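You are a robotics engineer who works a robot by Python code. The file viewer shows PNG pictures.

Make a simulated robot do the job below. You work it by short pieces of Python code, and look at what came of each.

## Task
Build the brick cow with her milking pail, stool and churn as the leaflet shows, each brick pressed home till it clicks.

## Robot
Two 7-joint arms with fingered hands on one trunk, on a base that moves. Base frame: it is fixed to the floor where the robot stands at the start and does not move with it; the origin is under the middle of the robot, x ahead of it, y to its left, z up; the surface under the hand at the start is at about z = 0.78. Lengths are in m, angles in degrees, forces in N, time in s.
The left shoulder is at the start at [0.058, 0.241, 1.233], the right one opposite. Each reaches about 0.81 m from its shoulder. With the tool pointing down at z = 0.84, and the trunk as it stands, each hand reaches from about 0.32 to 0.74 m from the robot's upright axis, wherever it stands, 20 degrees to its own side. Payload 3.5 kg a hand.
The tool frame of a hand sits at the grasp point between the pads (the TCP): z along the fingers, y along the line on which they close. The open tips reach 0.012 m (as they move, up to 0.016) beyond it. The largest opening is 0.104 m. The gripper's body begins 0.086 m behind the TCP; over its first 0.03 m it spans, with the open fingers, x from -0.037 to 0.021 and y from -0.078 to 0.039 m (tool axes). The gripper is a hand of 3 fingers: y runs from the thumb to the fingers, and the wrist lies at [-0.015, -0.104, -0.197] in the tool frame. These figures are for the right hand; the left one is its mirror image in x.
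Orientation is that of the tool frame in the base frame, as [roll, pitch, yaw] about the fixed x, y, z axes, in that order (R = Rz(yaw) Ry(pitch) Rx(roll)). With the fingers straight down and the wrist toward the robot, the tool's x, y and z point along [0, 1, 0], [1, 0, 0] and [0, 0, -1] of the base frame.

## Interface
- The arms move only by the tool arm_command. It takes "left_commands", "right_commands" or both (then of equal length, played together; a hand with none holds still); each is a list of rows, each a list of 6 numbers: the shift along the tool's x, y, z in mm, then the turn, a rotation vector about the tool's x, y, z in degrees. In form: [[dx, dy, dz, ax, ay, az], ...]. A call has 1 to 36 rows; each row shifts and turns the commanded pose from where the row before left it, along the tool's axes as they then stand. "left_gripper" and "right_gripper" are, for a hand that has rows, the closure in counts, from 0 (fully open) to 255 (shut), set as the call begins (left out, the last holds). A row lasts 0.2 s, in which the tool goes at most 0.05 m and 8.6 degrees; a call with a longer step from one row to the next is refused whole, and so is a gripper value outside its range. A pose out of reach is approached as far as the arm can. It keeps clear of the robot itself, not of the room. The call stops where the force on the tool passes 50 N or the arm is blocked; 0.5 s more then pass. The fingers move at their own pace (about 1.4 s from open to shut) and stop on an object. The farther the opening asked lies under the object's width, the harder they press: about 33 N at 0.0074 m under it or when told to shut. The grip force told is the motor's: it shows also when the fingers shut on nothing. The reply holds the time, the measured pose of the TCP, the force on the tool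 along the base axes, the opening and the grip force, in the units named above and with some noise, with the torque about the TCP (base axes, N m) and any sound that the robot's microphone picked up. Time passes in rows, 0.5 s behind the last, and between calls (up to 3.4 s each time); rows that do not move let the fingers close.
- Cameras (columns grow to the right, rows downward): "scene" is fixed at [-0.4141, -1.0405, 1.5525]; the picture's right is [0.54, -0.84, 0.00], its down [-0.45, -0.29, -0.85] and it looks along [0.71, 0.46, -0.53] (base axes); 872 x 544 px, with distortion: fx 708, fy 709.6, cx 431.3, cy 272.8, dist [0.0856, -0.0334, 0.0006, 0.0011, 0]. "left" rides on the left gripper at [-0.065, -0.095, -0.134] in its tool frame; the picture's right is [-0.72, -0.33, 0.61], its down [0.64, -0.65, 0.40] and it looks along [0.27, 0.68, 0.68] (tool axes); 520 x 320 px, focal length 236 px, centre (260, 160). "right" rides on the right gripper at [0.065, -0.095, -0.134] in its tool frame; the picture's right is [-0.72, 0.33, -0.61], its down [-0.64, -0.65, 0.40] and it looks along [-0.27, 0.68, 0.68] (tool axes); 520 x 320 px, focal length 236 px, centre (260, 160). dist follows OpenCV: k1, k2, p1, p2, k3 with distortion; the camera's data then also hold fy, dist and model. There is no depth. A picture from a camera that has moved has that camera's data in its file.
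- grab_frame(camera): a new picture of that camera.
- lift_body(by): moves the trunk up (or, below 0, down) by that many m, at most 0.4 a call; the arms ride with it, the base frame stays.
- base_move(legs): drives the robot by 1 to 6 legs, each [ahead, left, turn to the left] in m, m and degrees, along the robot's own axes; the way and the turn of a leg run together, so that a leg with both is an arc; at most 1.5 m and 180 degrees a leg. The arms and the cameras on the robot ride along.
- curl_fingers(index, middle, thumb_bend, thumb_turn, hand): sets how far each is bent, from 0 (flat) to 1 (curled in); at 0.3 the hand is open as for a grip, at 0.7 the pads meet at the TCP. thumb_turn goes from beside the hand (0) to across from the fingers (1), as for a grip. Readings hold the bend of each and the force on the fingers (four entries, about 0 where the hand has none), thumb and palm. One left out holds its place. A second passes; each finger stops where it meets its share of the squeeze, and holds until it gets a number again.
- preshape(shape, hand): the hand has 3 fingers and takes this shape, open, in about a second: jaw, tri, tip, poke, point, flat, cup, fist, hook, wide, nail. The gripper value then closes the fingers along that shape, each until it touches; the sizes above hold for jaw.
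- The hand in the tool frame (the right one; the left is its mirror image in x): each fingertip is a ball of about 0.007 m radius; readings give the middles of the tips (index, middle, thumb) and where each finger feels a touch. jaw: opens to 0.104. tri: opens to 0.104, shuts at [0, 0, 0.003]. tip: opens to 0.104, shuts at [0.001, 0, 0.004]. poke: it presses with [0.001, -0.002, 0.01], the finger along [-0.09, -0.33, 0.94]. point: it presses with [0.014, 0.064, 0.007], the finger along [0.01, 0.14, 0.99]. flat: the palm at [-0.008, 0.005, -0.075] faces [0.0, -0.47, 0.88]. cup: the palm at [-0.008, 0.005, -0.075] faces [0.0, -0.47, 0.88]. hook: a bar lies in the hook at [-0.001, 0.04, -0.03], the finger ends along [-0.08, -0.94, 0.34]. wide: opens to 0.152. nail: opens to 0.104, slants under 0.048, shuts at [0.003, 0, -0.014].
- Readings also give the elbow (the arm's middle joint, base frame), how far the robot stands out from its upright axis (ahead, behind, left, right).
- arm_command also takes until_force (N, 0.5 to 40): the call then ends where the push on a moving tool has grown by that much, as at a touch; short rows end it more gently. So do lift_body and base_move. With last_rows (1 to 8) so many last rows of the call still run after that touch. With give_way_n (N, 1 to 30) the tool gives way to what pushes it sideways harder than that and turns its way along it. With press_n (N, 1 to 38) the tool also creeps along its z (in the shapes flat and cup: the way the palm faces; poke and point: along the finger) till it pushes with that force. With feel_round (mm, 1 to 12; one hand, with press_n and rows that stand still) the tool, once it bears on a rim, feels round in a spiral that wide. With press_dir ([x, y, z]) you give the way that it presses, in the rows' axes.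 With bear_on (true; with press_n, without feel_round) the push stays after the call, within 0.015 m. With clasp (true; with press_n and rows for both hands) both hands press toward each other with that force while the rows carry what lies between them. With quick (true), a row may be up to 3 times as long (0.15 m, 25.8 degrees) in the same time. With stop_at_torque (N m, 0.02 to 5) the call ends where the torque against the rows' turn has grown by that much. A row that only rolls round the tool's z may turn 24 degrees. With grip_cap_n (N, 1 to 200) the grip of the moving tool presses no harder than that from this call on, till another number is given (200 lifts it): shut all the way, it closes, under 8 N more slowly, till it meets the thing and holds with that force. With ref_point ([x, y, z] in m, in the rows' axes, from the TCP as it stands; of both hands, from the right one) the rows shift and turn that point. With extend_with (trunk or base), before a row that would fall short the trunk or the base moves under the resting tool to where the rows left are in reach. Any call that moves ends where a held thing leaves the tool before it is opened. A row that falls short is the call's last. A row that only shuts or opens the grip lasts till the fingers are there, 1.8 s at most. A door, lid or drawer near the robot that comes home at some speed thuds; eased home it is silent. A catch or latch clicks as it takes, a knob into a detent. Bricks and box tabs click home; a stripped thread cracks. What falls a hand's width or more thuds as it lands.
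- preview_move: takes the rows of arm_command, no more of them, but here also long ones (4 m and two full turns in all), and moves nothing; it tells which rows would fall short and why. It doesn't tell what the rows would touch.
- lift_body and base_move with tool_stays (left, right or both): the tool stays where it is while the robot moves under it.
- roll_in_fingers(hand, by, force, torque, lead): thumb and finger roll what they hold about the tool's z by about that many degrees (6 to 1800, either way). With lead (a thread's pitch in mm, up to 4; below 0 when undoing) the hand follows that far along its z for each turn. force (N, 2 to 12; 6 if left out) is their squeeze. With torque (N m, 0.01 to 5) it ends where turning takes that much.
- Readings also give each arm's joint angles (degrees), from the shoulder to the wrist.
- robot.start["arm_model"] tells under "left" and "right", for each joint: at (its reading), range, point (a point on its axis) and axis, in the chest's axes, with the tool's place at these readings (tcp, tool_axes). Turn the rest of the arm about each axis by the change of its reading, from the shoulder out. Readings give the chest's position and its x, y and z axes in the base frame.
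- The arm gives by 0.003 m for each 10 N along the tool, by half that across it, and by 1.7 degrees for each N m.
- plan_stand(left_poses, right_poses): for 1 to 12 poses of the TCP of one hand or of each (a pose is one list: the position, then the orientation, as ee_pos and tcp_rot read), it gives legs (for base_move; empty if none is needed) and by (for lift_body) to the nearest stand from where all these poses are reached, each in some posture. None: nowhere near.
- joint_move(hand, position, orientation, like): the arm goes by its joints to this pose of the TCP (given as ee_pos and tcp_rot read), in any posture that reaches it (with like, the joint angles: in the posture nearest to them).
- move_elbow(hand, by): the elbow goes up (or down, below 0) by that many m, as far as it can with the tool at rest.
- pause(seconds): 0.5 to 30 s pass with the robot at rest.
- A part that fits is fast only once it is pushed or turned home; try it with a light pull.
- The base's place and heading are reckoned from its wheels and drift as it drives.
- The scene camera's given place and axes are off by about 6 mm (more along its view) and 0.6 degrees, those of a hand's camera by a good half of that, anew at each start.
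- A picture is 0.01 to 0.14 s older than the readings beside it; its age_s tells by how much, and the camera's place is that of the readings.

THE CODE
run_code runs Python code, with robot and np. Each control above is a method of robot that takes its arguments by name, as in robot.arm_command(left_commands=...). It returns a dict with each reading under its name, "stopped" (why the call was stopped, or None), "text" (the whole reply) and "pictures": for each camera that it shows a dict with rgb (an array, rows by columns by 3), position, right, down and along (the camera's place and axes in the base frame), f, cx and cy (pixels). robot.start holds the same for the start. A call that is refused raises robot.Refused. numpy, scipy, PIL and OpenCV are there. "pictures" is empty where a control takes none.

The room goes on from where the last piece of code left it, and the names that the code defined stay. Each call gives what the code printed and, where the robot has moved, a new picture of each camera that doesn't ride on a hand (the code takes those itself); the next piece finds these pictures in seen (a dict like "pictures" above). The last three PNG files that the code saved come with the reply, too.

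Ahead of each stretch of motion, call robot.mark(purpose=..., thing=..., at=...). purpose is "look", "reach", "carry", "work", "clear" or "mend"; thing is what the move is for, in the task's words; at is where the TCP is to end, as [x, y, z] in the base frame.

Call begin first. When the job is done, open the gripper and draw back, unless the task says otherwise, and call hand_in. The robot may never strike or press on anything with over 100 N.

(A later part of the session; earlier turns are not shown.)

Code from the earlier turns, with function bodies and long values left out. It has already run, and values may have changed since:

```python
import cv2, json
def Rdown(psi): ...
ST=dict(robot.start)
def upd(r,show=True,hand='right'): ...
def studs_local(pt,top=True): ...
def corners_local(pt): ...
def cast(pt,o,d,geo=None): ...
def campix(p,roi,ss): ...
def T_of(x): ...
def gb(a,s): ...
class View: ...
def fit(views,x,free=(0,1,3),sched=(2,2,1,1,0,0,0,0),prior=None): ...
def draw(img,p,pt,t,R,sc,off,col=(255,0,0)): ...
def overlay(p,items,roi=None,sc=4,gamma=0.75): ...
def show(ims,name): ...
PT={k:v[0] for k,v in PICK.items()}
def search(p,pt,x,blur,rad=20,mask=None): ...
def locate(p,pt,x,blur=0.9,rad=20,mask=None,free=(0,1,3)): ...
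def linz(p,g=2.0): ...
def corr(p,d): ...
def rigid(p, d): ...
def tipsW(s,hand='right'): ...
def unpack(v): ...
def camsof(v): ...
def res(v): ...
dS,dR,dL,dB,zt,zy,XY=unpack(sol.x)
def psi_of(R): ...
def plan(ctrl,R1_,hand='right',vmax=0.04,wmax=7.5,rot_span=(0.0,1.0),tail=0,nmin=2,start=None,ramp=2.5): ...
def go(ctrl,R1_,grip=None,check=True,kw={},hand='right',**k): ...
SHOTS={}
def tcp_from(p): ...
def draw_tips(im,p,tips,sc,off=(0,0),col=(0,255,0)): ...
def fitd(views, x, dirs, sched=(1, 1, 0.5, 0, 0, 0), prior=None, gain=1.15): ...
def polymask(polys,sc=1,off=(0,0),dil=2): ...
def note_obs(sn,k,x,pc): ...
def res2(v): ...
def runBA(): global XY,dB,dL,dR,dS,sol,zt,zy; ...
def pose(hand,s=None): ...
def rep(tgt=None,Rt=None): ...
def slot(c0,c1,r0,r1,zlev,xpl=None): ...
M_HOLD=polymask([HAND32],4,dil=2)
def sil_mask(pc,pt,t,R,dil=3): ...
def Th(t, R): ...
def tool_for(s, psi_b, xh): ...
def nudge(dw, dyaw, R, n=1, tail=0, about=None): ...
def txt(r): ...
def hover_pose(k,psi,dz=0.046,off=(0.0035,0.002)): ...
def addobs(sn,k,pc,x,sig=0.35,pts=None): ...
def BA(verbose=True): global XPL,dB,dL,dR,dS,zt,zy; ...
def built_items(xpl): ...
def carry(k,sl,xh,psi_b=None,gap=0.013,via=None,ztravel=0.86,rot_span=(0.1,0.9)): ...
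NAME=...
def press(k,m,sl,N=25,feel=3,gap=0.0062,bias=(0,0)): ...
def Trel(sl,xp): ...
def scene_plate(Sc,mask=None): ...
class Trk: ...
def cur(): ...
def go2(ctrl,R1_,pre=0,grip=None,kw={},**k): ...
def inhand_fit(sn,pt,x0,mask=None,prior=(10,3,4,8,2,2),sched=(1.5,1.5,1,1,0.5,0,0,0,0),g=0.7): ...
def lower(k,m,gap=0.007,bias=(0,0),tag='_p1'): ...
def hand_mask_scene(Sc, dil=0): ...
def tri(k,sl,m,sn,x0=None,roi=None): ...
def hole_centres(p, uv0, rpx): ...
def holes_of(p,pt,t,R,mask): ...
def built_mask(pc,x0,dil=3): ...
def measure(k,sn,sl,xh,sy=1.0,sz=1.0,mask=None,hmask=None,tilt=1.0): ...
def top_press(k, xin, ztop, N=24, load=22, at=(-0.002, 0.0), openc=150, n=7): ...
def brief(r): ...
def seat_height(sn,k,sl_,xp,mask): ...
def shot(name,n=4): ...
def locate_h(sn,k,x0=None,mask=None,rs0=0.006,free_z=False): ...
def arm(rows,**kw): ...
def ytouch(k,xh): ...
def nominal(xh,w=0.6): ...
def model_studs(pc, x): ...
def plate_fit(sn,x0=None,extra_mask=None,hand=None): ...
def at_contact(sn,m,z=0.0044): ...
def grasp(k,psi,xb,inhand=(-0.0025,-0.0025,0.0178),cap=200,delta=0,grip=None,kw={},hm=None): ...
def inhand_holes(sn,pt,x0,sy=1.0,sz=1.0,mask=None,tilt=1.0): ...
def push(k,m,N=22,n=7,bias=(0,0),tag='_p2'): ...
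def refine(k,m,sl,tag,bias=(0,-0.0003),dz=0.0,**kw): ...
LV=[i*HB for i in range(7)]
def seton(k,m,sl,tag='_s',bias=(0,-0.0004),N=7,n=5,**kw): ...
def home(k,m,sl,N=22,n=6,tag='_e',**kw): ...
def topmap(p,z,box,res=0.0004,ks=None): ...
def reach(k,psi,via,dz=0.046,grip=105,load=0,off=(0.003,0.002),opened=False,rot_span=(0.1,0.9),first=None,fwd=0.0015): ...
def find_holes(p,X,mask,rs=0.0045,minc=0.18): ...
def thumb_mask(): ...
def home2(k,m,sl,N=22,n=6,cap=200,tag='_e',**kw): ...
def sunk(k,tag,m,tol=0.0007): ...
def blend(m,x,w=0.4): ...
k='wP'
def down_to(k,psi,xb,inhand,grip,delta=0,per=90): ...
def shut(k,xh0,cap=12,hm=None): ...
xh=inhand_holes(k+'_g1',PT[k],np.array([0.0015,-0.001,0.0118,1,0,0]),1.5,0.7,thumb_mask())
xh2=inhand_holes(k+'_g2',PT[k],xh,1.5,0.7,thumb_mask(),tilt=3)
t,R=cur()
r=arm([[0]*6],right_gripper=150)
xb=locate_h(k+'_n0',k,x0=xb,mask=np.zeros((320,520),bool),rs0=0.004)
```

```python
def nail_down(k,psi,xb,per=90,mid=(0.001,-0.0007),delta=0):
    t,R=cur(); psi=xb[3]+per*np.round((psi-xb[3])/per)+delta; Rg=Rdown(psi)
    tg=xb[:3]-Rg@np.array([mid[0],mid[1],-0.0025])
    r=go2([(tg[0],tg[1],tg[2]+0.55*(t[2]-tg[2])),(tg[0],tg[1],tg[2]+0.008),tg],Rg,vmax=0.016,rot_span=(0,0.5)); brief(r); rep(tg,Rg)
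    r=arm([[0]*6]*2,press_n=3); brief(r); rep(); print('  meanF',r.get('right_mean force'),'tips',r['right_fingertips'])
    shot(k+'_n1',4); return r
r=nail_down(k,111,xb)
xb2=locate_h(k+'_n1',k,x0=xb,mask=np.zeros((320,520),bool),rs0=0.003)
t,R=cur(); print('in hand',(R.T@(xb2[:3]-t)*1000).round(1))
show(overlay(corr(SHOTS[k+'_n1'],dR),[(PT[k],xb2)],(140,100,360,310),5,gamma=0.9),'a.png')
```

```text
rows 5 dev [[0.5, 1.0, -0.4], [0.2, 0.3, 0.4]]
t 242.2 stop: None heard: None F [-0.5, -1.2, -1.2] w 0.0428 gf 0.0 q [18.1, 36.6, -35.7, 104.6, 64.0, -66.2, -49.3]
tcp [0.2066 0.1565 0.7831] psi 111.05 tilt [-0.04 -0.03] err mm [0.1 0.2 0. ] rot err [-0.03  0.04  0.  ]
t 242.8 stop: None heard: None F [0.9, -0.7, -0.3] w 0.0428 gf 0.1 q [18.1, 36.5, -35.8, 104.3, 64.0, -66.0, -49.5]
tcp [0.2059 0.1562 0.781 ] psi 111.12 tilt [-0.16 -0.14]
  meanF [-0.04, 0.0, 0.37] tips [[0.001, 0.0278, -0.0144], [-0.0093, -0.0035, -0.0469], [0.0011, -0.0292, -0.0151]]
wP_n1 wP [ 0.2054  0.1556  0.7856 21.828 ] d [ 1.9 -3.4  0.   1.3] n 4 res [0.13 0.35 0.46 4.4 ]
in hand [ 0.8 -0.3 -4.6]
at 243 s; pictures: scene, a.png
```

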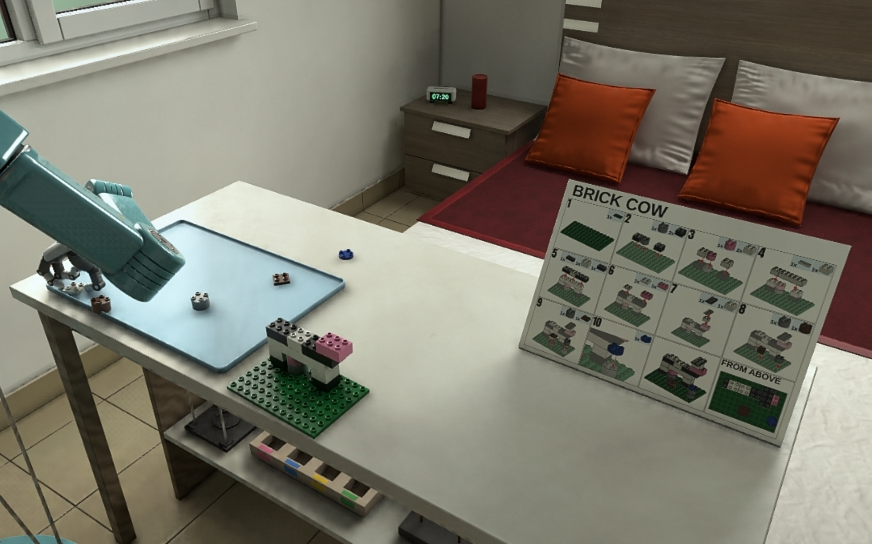

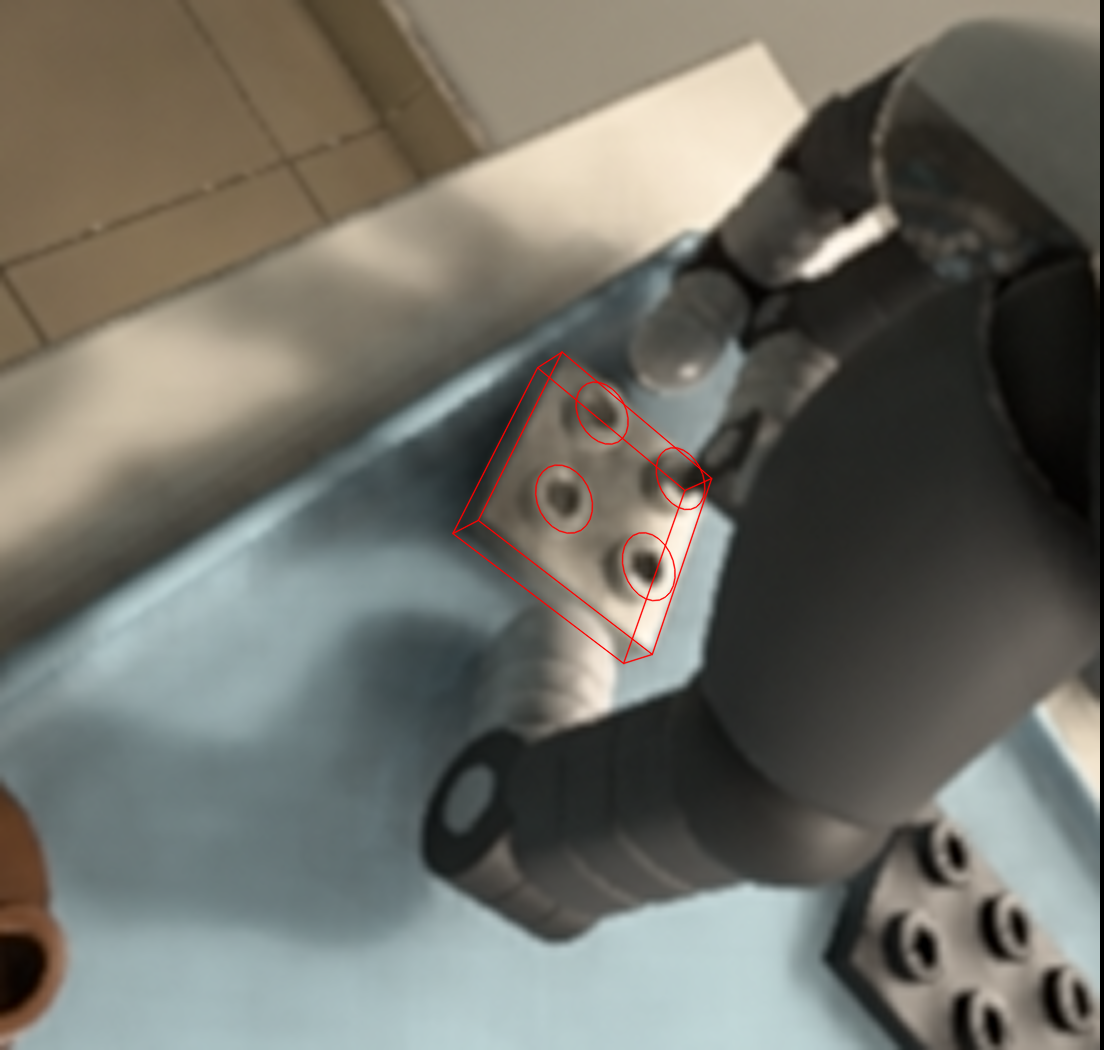

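```python
r=arm([[0]*6]*3,press_n=3); brief(r); rep(); print('  meanF',r.get('right_mean force'),'tips',r['right_fingertips'])
if r['right_finger forces'][0]+r['right_finger forces'][4]>1.5:
    r=arm([[0]*6]*5,press_n=3,right_gripper=255,grip_cap_n=6); brief(r); rep(); print('  meanF',r.get('right_mean force'),'tips',r['right_fingertips'])
shot(k+'_n2',5)
xb2=locate_h(k+'_n2',k,x0=xb,mask=np.zeros((320,520),bool),rs0=0.003)
t,R=cur(); print('in hand',(R.T@(xb2[:3]-t)*1000).round(1))
show(overlay(corr(SHOTS[k+'_n2'],dR),[(PT[k],xb2)],(140,100,360,310),5,gamma=0.9),'a.png')
```

```text
t 243.8 stop: None heard: None F [-0.7, -0.4, 4.4] w 0.0427 gf 0.2 q [18.0, 36.4, -35.8, 103.8, 64.0, -65.7, -50.0]
  touch [[4.7, 25.0, -7.1], None, [-2.9, -22.6, -7.0]] ff [2.0, 0.0, 0.0, 0.0, 2.5, 0.0]
tcp [0.2062 0.1568 0.7784] psi 111.11 tilt [-0.13 -0.09]
  meanF [-0.08, 0.08, 1.74] tips [[0.001, 0.0278, -0.0144], [-0.0093, -0.0035, -0.0469], [0.0011, -0.0292, -0.0151]]
t 245.3 stop: None heard: None F [-0.1, -1.0, 3.4] w 0.0283 gf 5.4 q [18.1, 36.4, -35.8, 103.8, 64.0, -65.7, -49.9]
  touch [[2.0, 11.4, -10.4], None, [0.5, -21.3, -10.8]] ff [4.8, 0.0, 0.0, 0.0, 4.1, 0.0]
tcp [0.2067 0.1559 0.7786] psi 111.06 tilt [-0.13 -0.16]
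  meanF [-0.52, 1.05, 2.87] tips [[0.0024, 0.0157, -0.0141], [-0.009, -0.004, -0.0485], [0.0002, -0.0275, -0.0149]]
wP_n2 wP [ 0.2076  0.1506  0.7856 23.4587] d [ 4.1 -8.4  0.   3. ] n 4 res [0.12 0.3  0.3  0.54]
in hand [ 1.1 -5.3 -7. ]
at 245 s; pictures: scene, a.png
```

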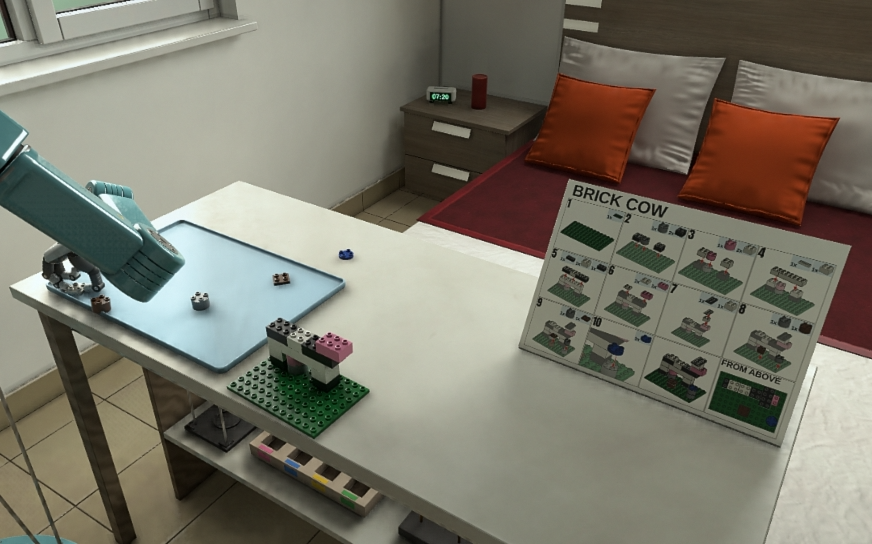

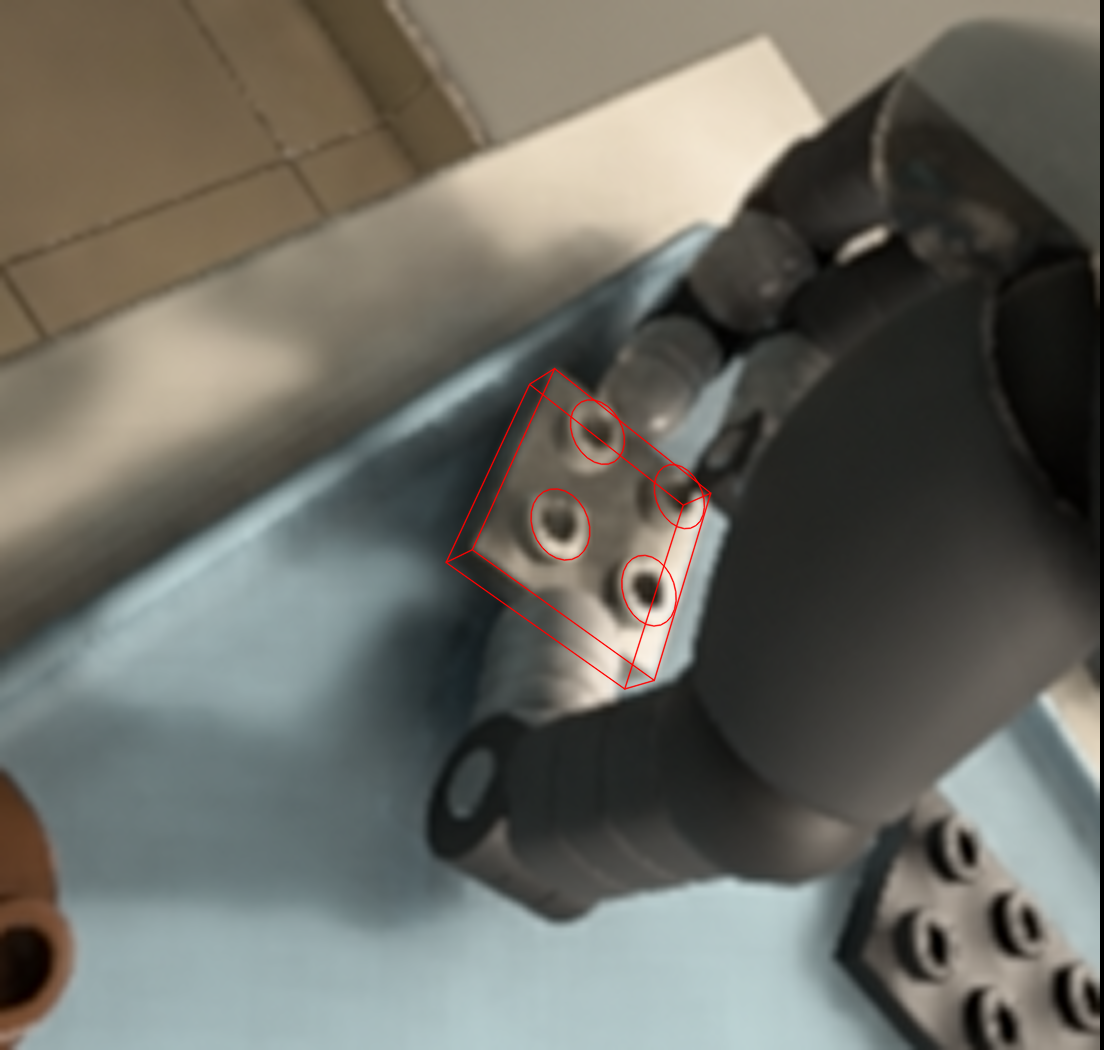

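```python
robot.mark(purpose='carry',thing=NAME[k],at=[float(v) for v in slot(2,3,1,2,LV[4])+[0,0,-0.007]])
r=arm([[0,0,-4,0,0,0],[0,0,-8,0,0,0],[0,0,-8,0,0,0],[0,0,-8,0,0,0]]); brief(r); print('  tips',r['right_fingertips']); rep()
shot(k+'_n3',6); Z0=np.zeros((320,520),bool)
xh=inhand_holes(k+'_n3',PT[k],np.array([0.0011,-0.0053,-0.007,-2.4,0,0]),1.0,0.7,Z0,tilt=6)
t,R=tcp_from(SHOTS[k+'_n3']); show(overlay(corr(SHOTS[k+'_n3'],dR),[(PT[k],Th(t,R)(xh))],(140,100,360,310),5,gamma=0.9),'a.png')
show(overlay(SHOTS[k+'_n3'],[],(0,0,520,320),3),'b.png')
```

```text
t 246.6 stop: None heard: None F [0.1, -0.9, 0.7] w 0.0248 gf 5.4 q [19.0, 38.1, -34.8, 108.4, 64.7, -68.5, -46.2]
  touch [[1.1, 13.3, -8.6], None, [-0.1, -19.2, -8.5]] ff [6.4, 0.0, 0.0, 0.1, 6.3, 0.1]
  tips [[0.0026, 0.0177, -0.0118], [-0.0102, -0.0029, -0.0572], [0.002, -0.0241, -0.014]]
tcp [0.2075 0.1556 0.805 ] psi 111.05 tilt [-0.1  -0.15]
wP_n3 in hand [ 3.36 -4.26 -6.9  -1.66  0.79 -4.13] n 4 res [0.09 0.3  0.41 0.03]
at 247 s; pictures: scene, a.png, b.png
```

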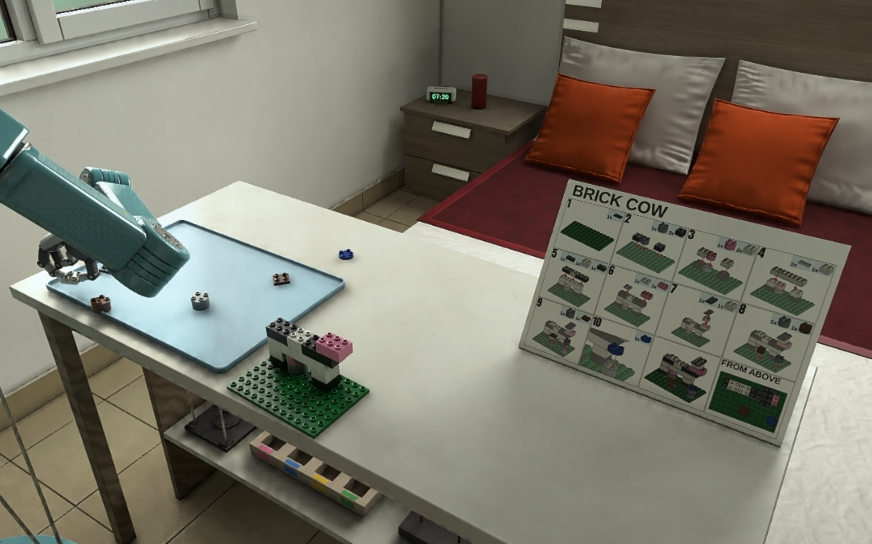

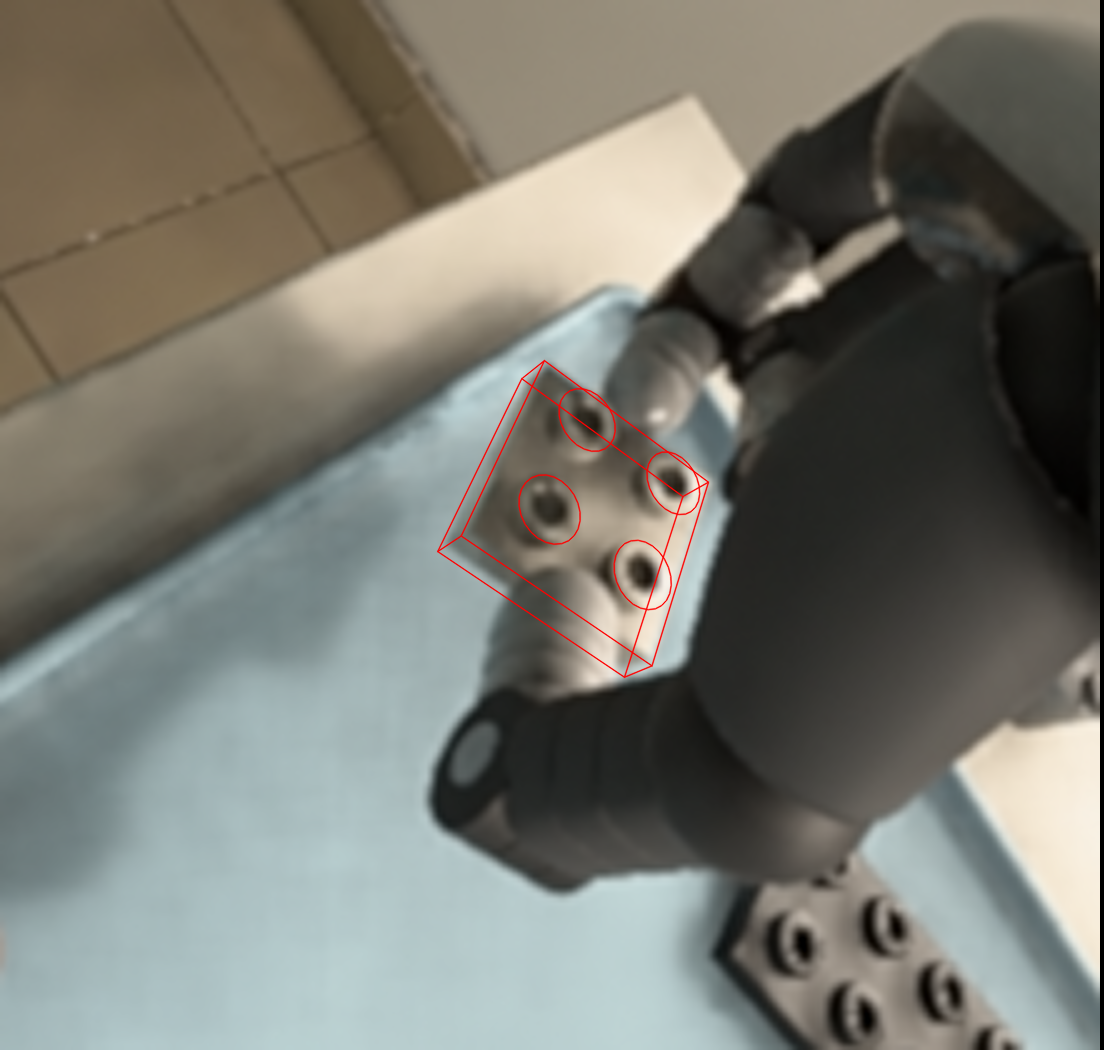

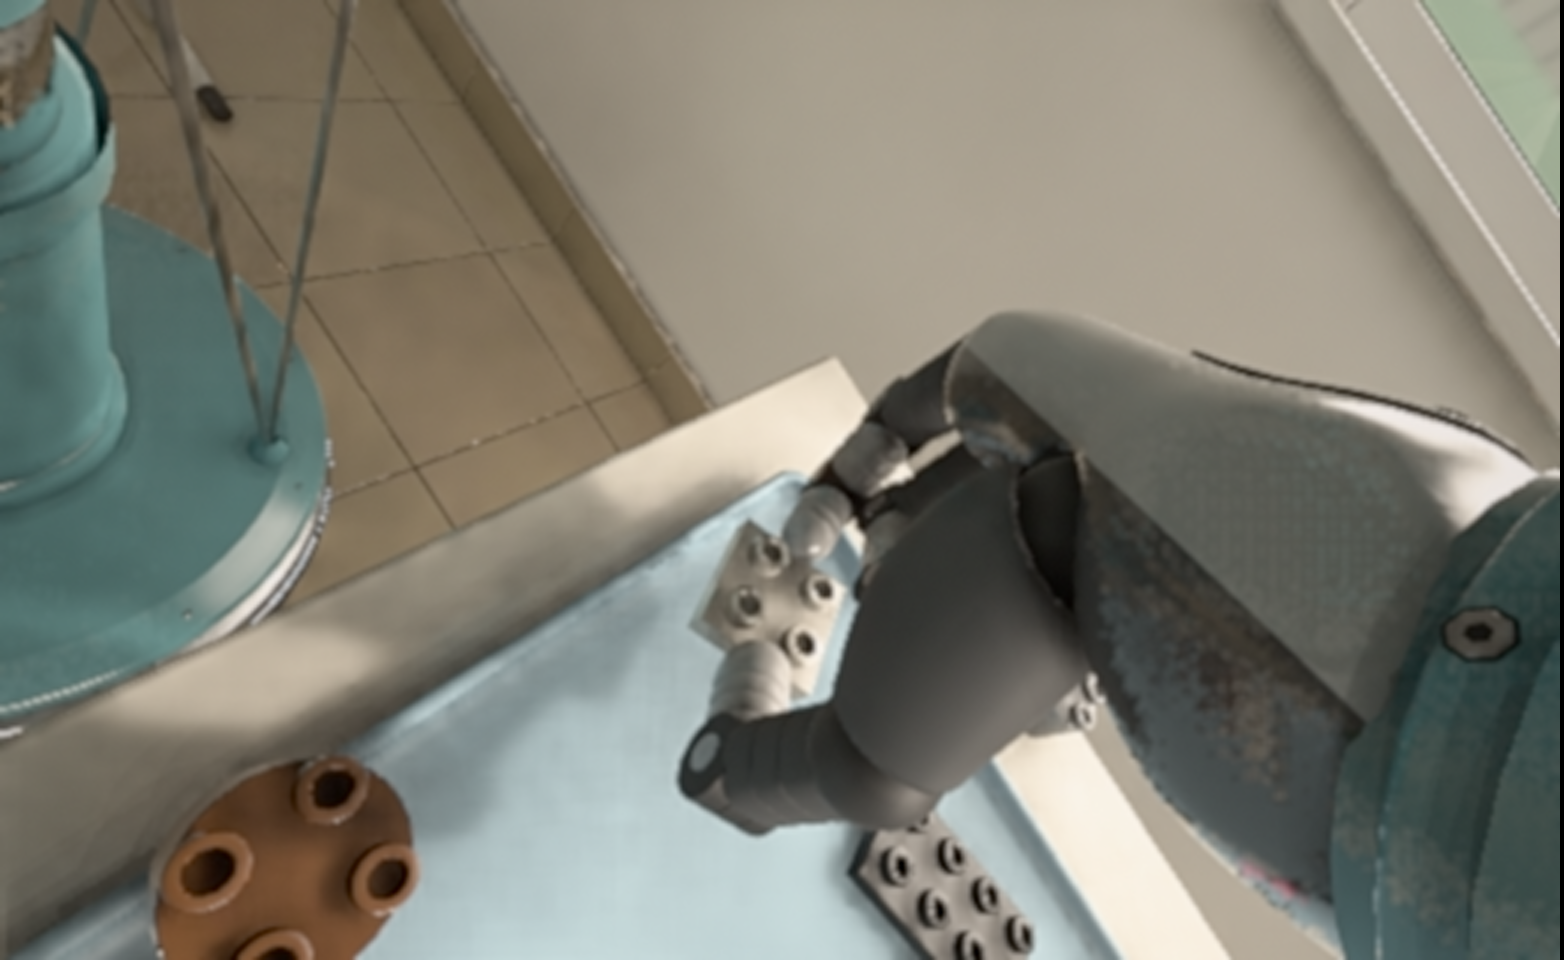

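```python
pg=np.int32([(236,216),(248,211),(262,214),(265,234),(277,232),(285,197),(283,180),(275,187),(262,184),(260,172),(268,156),(290,132),(315,110),(335,100),(400,115),(520,155),(520,320),(443,320),(375,262),(340,243),(312,266),(298,277),(250,279),(226,262),(227,244),(236,236)])
M_NT=cv2.fillPoly(np.zeros((320,520),np.uint8),[pg],1)>0
M_NAIL=cv2.dilate(M_NT.astype(np.uint8),np.ones((7,7),np.uint8))>0
def ynail(xh):
    x=np.array(xh,float); tc=ST.get('right_touch')
    if tc and tc[0] is not None and tc[2] is not None: x[1]=(tc[0][1]+tc[2][1])/2
    return x
xh=inhand_holes(k+'_n3',PT[k],ynail([0.0025,-0.003,-0.0052,-1.7,0,0]),0.5,2.0,Z0,tilt=6)
sl=(2,3,1,2,LV[4])
carry(k,sl,nominal(xh,0),gap=0.015,via=[(0.225,0.09,0.865),(0.265,-0.1,0.895),(0.256,-0.29,0.902)])
m=measure(k,k+'_p0',sl,ynail(xh),0.5,1.5,mask=M_NAIL,hmask=Z0,tilt=6); 
M_HOLD_JAW=M_HOLD; M_HOLD=M_NAIL
x,i1,i2=tri(k,sl,m,k+'_p0'); show([m['im'],i1],'a.png')
```

```text
wP_n3 in hand [ 2.47 -2.89 -5.08 -1.58  0.23 -4.89] n 4 res [0.07 0.07 0.16 0.07]
  rows 22 dev [[-1.0, 2.8, -1.8], [-0.1, 0.9, -0.4]]
t 251.3 stop: None heard: None F [0.4, 0.2, -0.3] w 0.0247 gf 6.0 q [-46.8, 21.0, 63.2, 115.3, 56.3, -58.2, -2.7]
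  touch [[-0.8, 13.2, -7.5], None, [-2.1, -19.2, -7.0]] ff [6.3, 0.0, 0.0, 0.0, 6.3, 0.1]
tcp [ 0.25   -0.3479  0.8716] psi -4.73 tilt [-0.07  0.41] err mm [-0.5  1.7 -1. ] rot err [0.41 0.07 0.1 ]
wP_p0 in hand [  3.54  -3.46  -2.65  -3.26  -5.75 -11.04] n 4 res [0.11 0.04 0.15 0.12]
wP_p0 plate [  0.2134  -0.3935   0.7815 -93.2809   0.1247  -0.0728] n 39 (on bricks 7, res 0.21) med px 0.21 out 0
brick-slot mm [ 0.2  0.2 11.1] yaw 1.3 slot in hand [ 0.4 -2.1  8.1]
scene plate [  0.2127  -0.3942   0.7807 -93.6393] 0.77
tri (plate axes: x right, y away) [ -0.5  -1.1  12.8   2.1   4.8 -10.8] 0.71 0.8
at 251 s; pictures: scene, a.png
```

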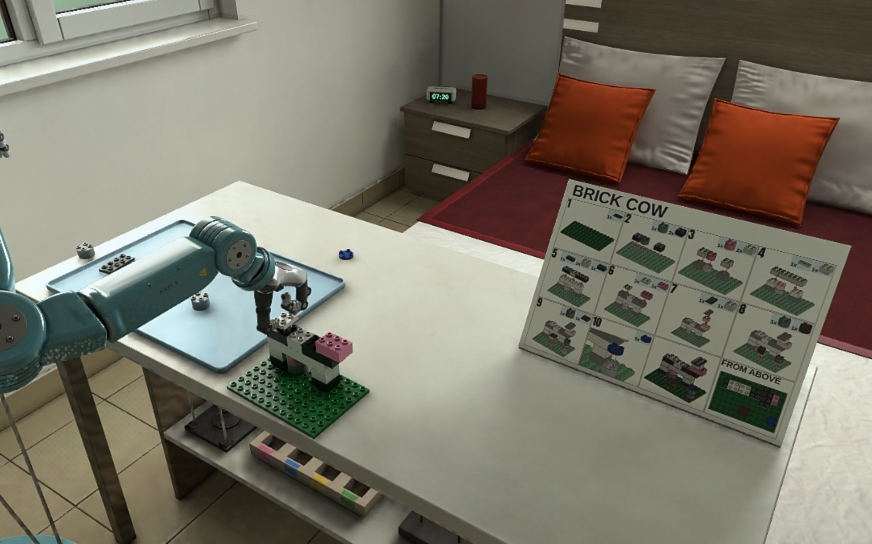

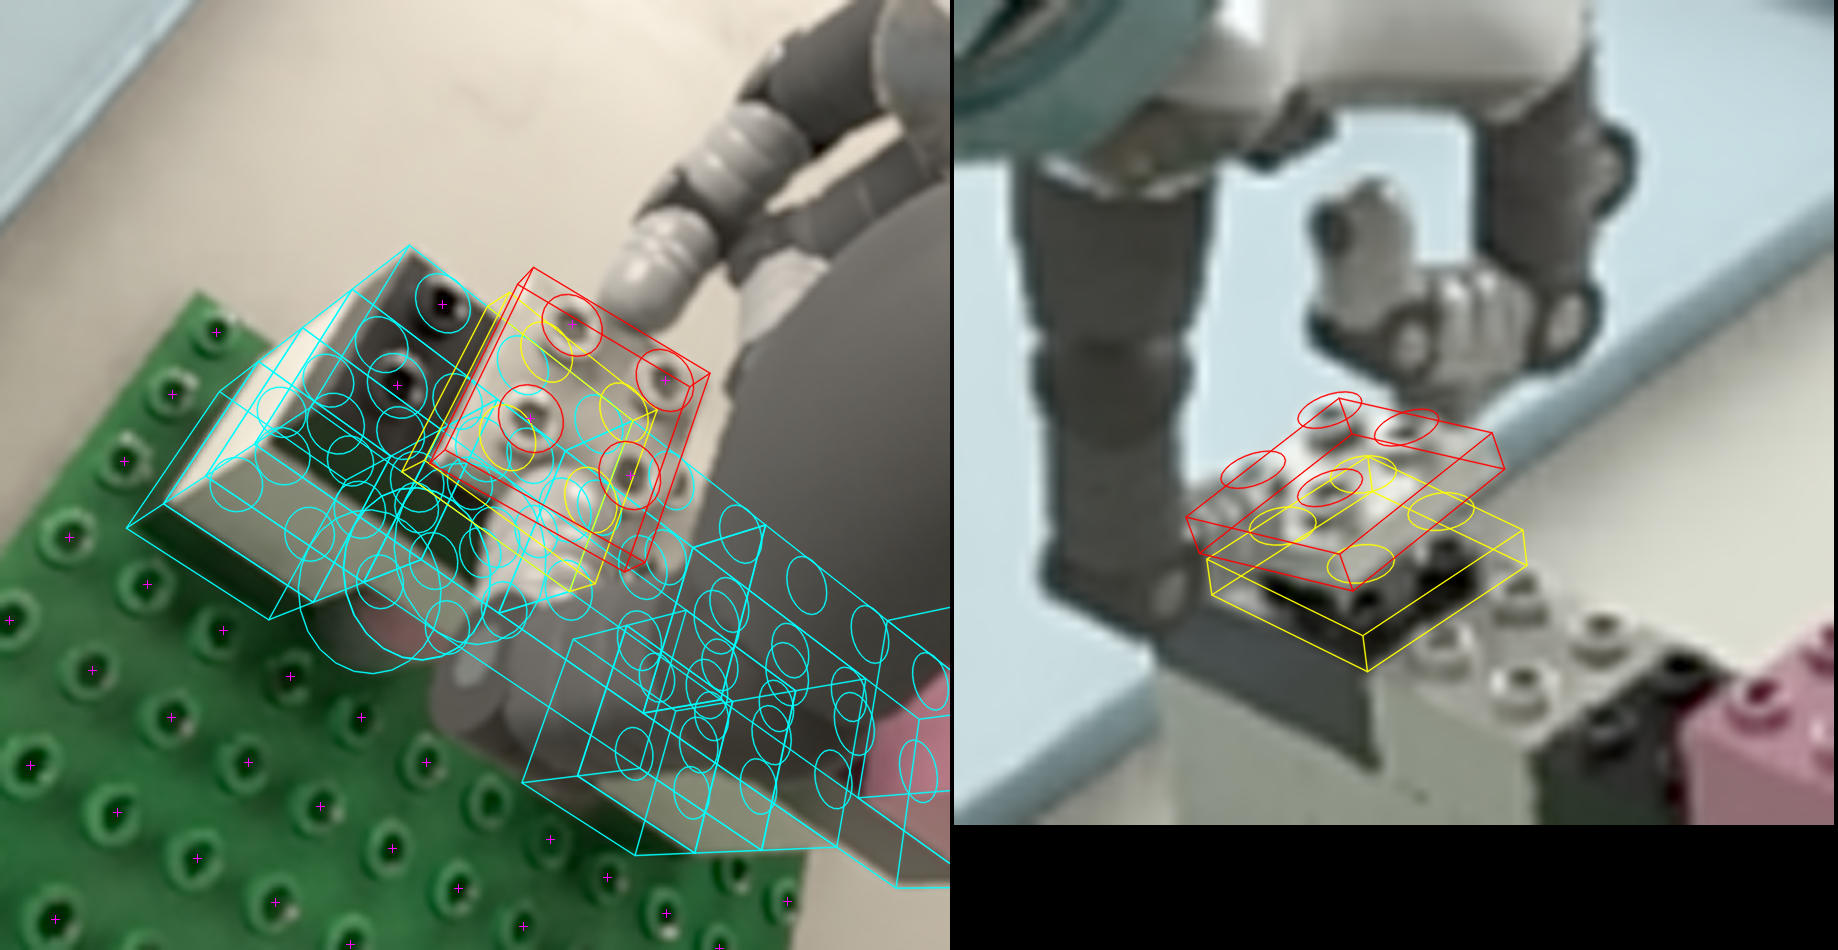

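```python
R=m['R']; robot.mark(purpose='work',thing=NAME[k],at=[float(v) for v in m['t']-m['d']])
rows=nudge([0.0004,-0.0009,-0.0025],-1.7,R,about=(0.0,-0.003,-0.007))+[[0]*6]*6
r=arm(rows,press_n=4); brief(r); print(r['right_fingertips']); rep()
shot(k+'_s1',6)
x0=ynail(m['xh']); x0[4:]*=0.3; x0[0]=0.001; x0[2]=-0.006
m=measure(k,k+'_s1',sl,x0,0.7,2.5,mask=M_NAIL,hmask=Z0,tilt=6)
x,i1,i2=tri(k,sl,m,k+'_s1'); show([m['im'],i1],'a.png'); show(i2,'b.png')
```

```text
t 252.9 stop: None heard: None F [-0.3, -1.3, 2.7] w 0.0251 gf 6.1 q [-45.6, 20.2, 61.9, 114.7, 53.4, -57.4, -1.1]
  touch [[0.2, 12.3, -8.8], None, [-1.1, -18.9, -7.9]] ff [7.9, 0.0, 0.1, 0.0, 9.0, 0.0]
[[0.0036, 0.0172, -0.0139], [-0.009, -0.0022, -0.0586], [0.0001, -0.0238, -0.0148]]
tcp [ 0.2516 -0.3494  0.8626] psi -6.56 tilt [0.16 0.13]
wP_s1 in hand [ 1.68 -3.38 -3.78 -3.61 -4.37 -0.98] n 4 res [0.13 0.16 0.12 0.11]
wP_s1 plate [  0.2142  -0.3937   0.7814 -93.1455   0.1444  -0.0421] n 35 (on bricks 5, res 0.21) med px 0.19 out 0
brick-slot mm [ 0.9 -0.3  3. ] yaw 0.1 slot in hand [ 1.7 -3.2 -0.9]
scene plate [  0.2123  -0.3941   0.7807 -93.4667] 0.77
tri (plate axes: x right, y away) [ 0.2  0.2  4.1  0.1  4.8 -1.5] 0.71 0.85
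at 253 s; pictures: scene, a.png, b.png
```

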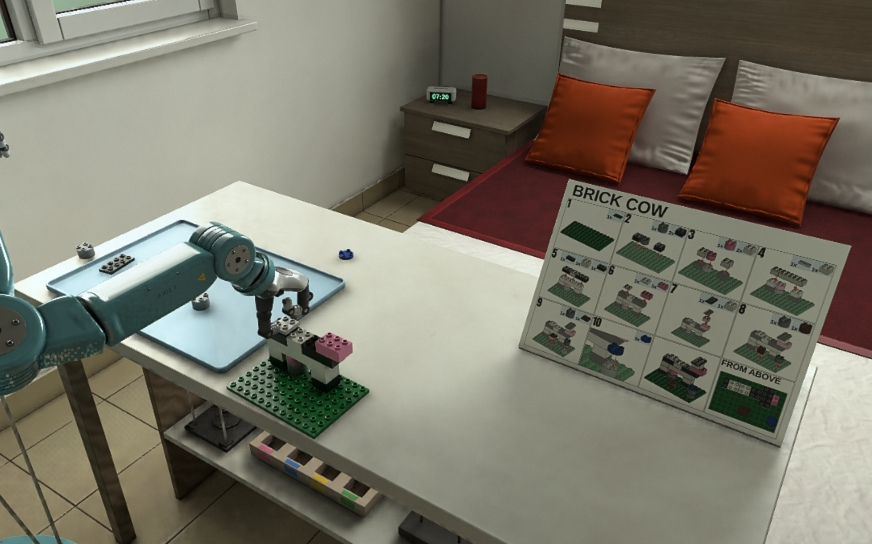

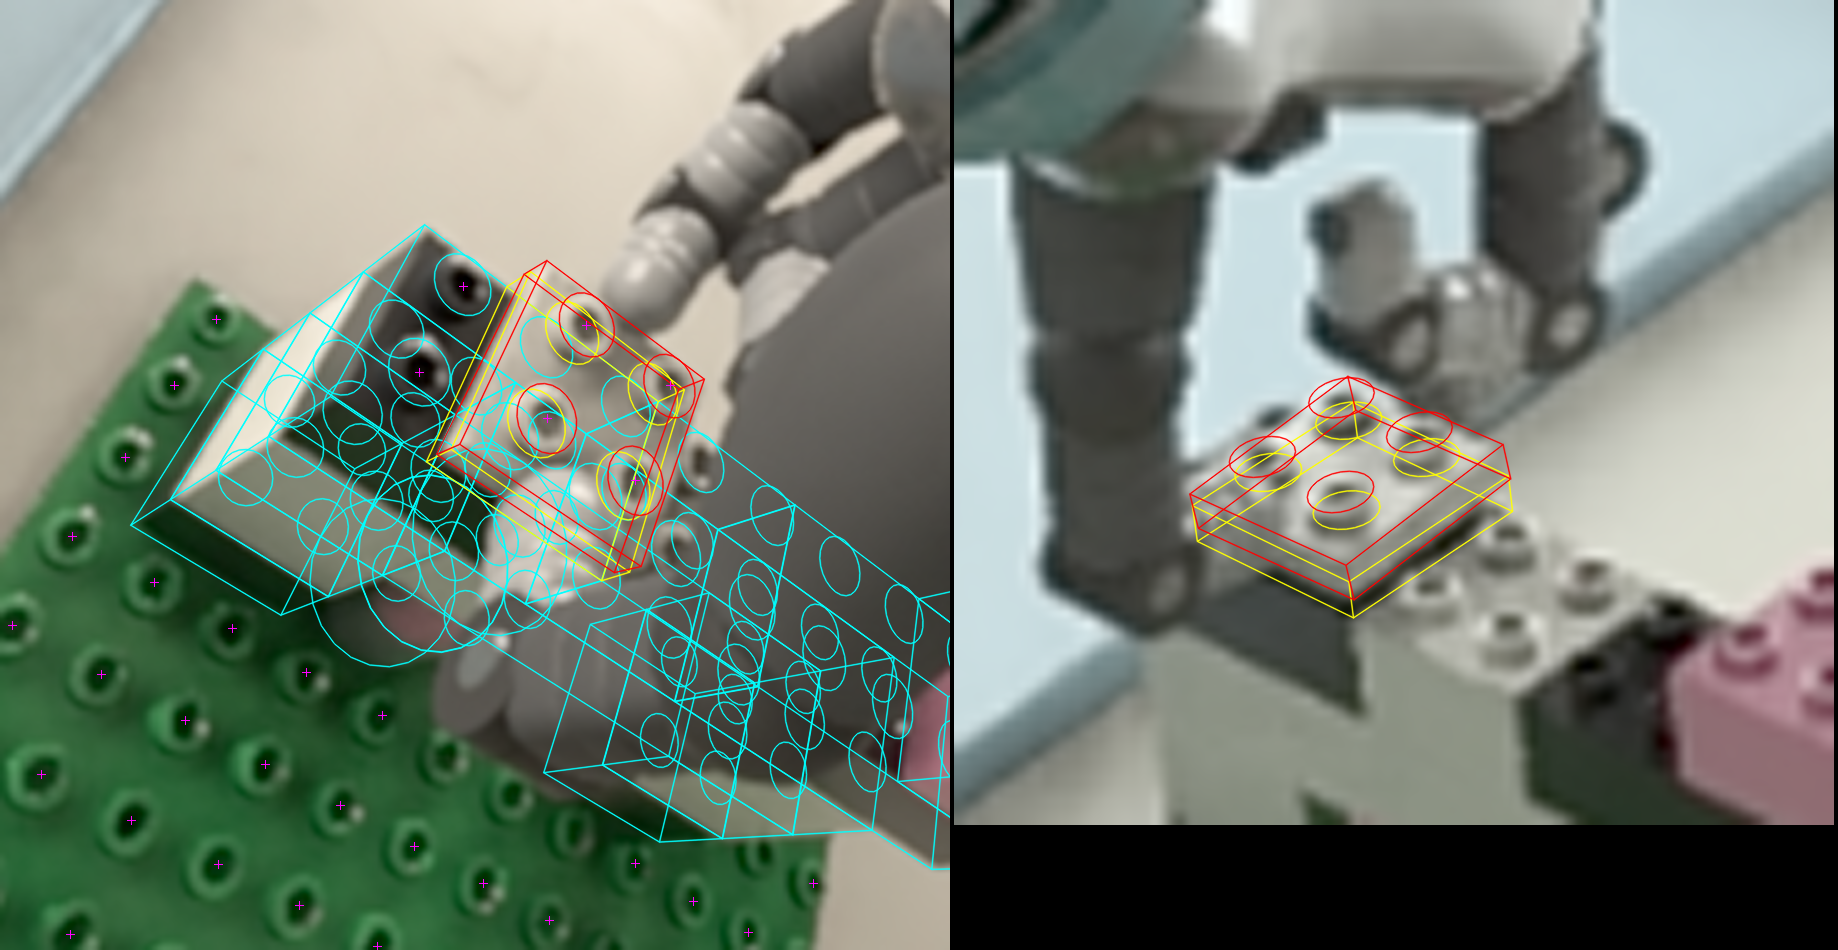

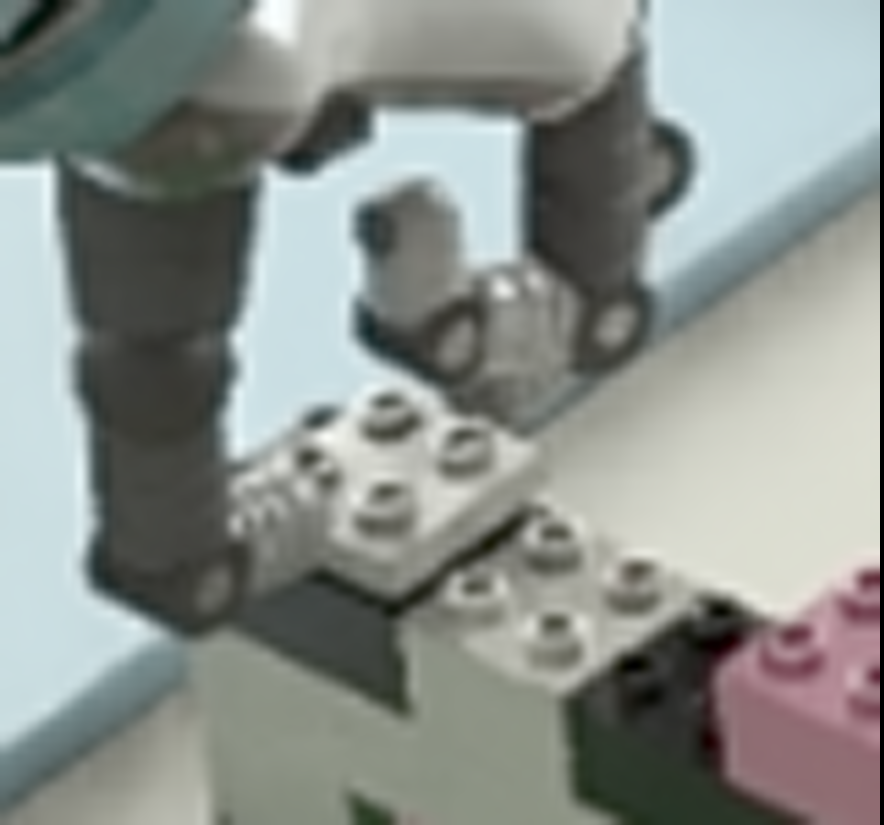

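```python
r=arm([[0]*6]*4,press_n=11,right_gripper=255,grip_cap_n=10); brief(r); print(r['right_fingertips']); rep()
shot(k+'_s2',6)
x0=ynail(m['xh']); x0[4:]*=0.3; x0[2]=-0.006
m=measure(k,k+'_s2',sl,x0,0.7,2.5,mask=M_NAIL,hmask=Z0,tilt=6)
x,i1,i2=tri(k,sl,m,k+'_s2'); show([m['im'],i2],'a.png')
```

```text
t 253.9 stop: None heard: None F [-3.1, -0.2, 8.9] w 0.0254 gf 10.7 q [-45.5, 20.1, 61.6, 114.5, 53.3, -57.0, -1.4]
  touch [[-0.7, 12.6, -8.5], None, [-1.7, -18.2, -8.7]] ff [13.3, 0.1, 0.0, 0.1, 17.3, 0.1]
[[0.0031, 0.0177, -0.0142], [-0.009, -0.0022, -0.0586], [0.0001, -0.0238, -0.0148]]
tcp [ 0.25   -0.3492  0.8603] psi -6.46 tilt [0.39 0.02]
wP_s2 in hand [ 1.3  -2.63 -4.25 -3.22 -4.46  0.44] n 4 res [0.03 0.28 0.16 0.07]
wP_s2 plate [  0.2133  -0.3936   0.7809 -93.2236   0.1946  -0.0508] n 35 (on bricks 5, res 0.22) med px 0.2 out 0
brick-slot mm [ 1.  -0.2  1.6] yaw -0.0 slot in hand [ 1.5 -2.5 -2.7]
scene plate [  0.2125  -0.394    0.7807 -93.5783] 0.77
tri (plate axes: x right, y away) [0.2 0.4 2.7 0.3 5.5 0.2] 0.7 0.84
at 254 s; pictures: scene, a.png
```

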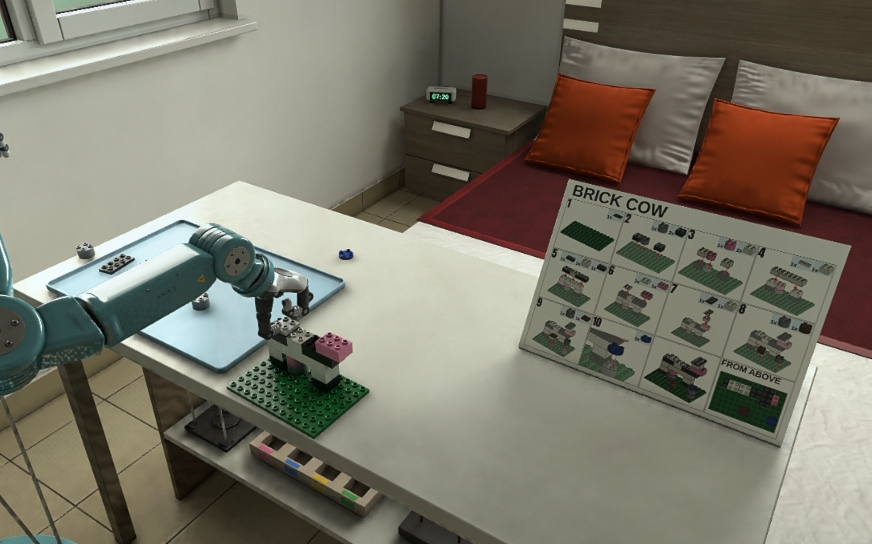

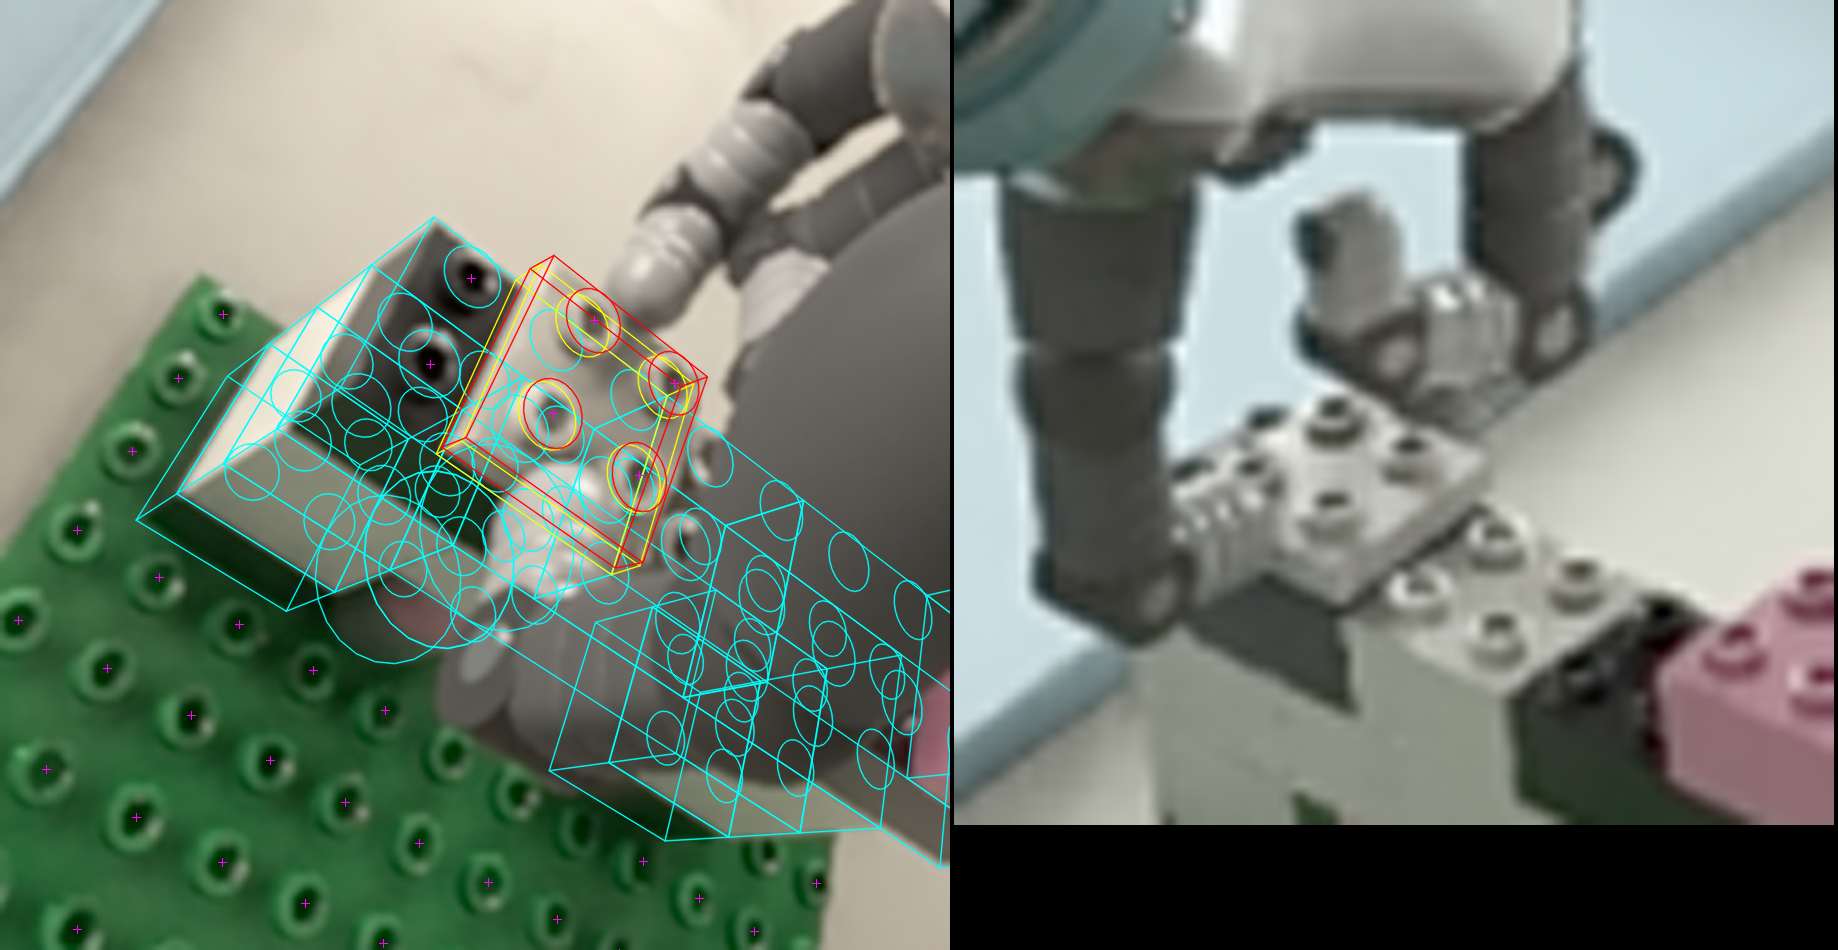

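```python
r=arm([[0,0,0,1.5,0,0]]*3+[[0]*6]*3,press_n=20,ref_point=[0,-0.008,-0.007],right_gripper=255,grip_cap_n=14); brief(r); print(r['right_fingertips'],r.get('right_mean force')); rep()
shot(k+'_s3',6)
x0=ynail(m['xh']); x0[4:]*=0.5; x0[2]=-0.006
m=measure(k,k+'_s3',sl,x0,0.7,2.5,mask=M_NAIL,hmask=Z0,tilt=6)
x,i1,i2=tri(k,sl,m,k+'_s3'); show([m['im'],i2],'a.png')
```

```text
t 255.4 stop: None heard: click F [-5.3, -1.1, 20.0] w 0.0255 gf 13.3 q [-45.4, 23.6, 60.8, 112.4, 53.5, -61.1, 0.4]
  touch [[1.9, 13.3, -9.3], None, [0.2, -18.5, -9.0]] ff [23.0, 0.0, 0.0, 0.0, 27.0, 0.1]
[[0.0031, 0.0177, -0.0142], [-0.009, -0.0022, -0.0586], [0.0018, -0.0226, -0.0151]] [-4.61, -0.97, 19.03]
tcp [ 0.2501 -0.3499  0.8566] psi -6.27 tilt [-4.08  0.5 ]
wP_s3 in hand [ 2.18 -2.6  -5.95 -3.24 -5.01 -0.81] n 4 res [0.1  0.1  0.07 0.08]
wP_s3 plate [  0.214   -0.3937   0.7814 -93.2636   0.1463  -0.044 ] n 37 (on bricks 3, res 0.3) med px 0.19 out 0
brick-slot mm [ 1.  -0.3 -0.7] yaw 0.3 slot in hand [ 2.2 -2.4 -6.7]
scene plate [  0.2128  -0.3939   0.7807 -93.638 ] 0.77
tri (plate axes: x right, y away) [ 0.2  0.3  0.4  0.   1.3 -0.4] 0.76 0.87
at 255 s; pictures: scene, a.png
```

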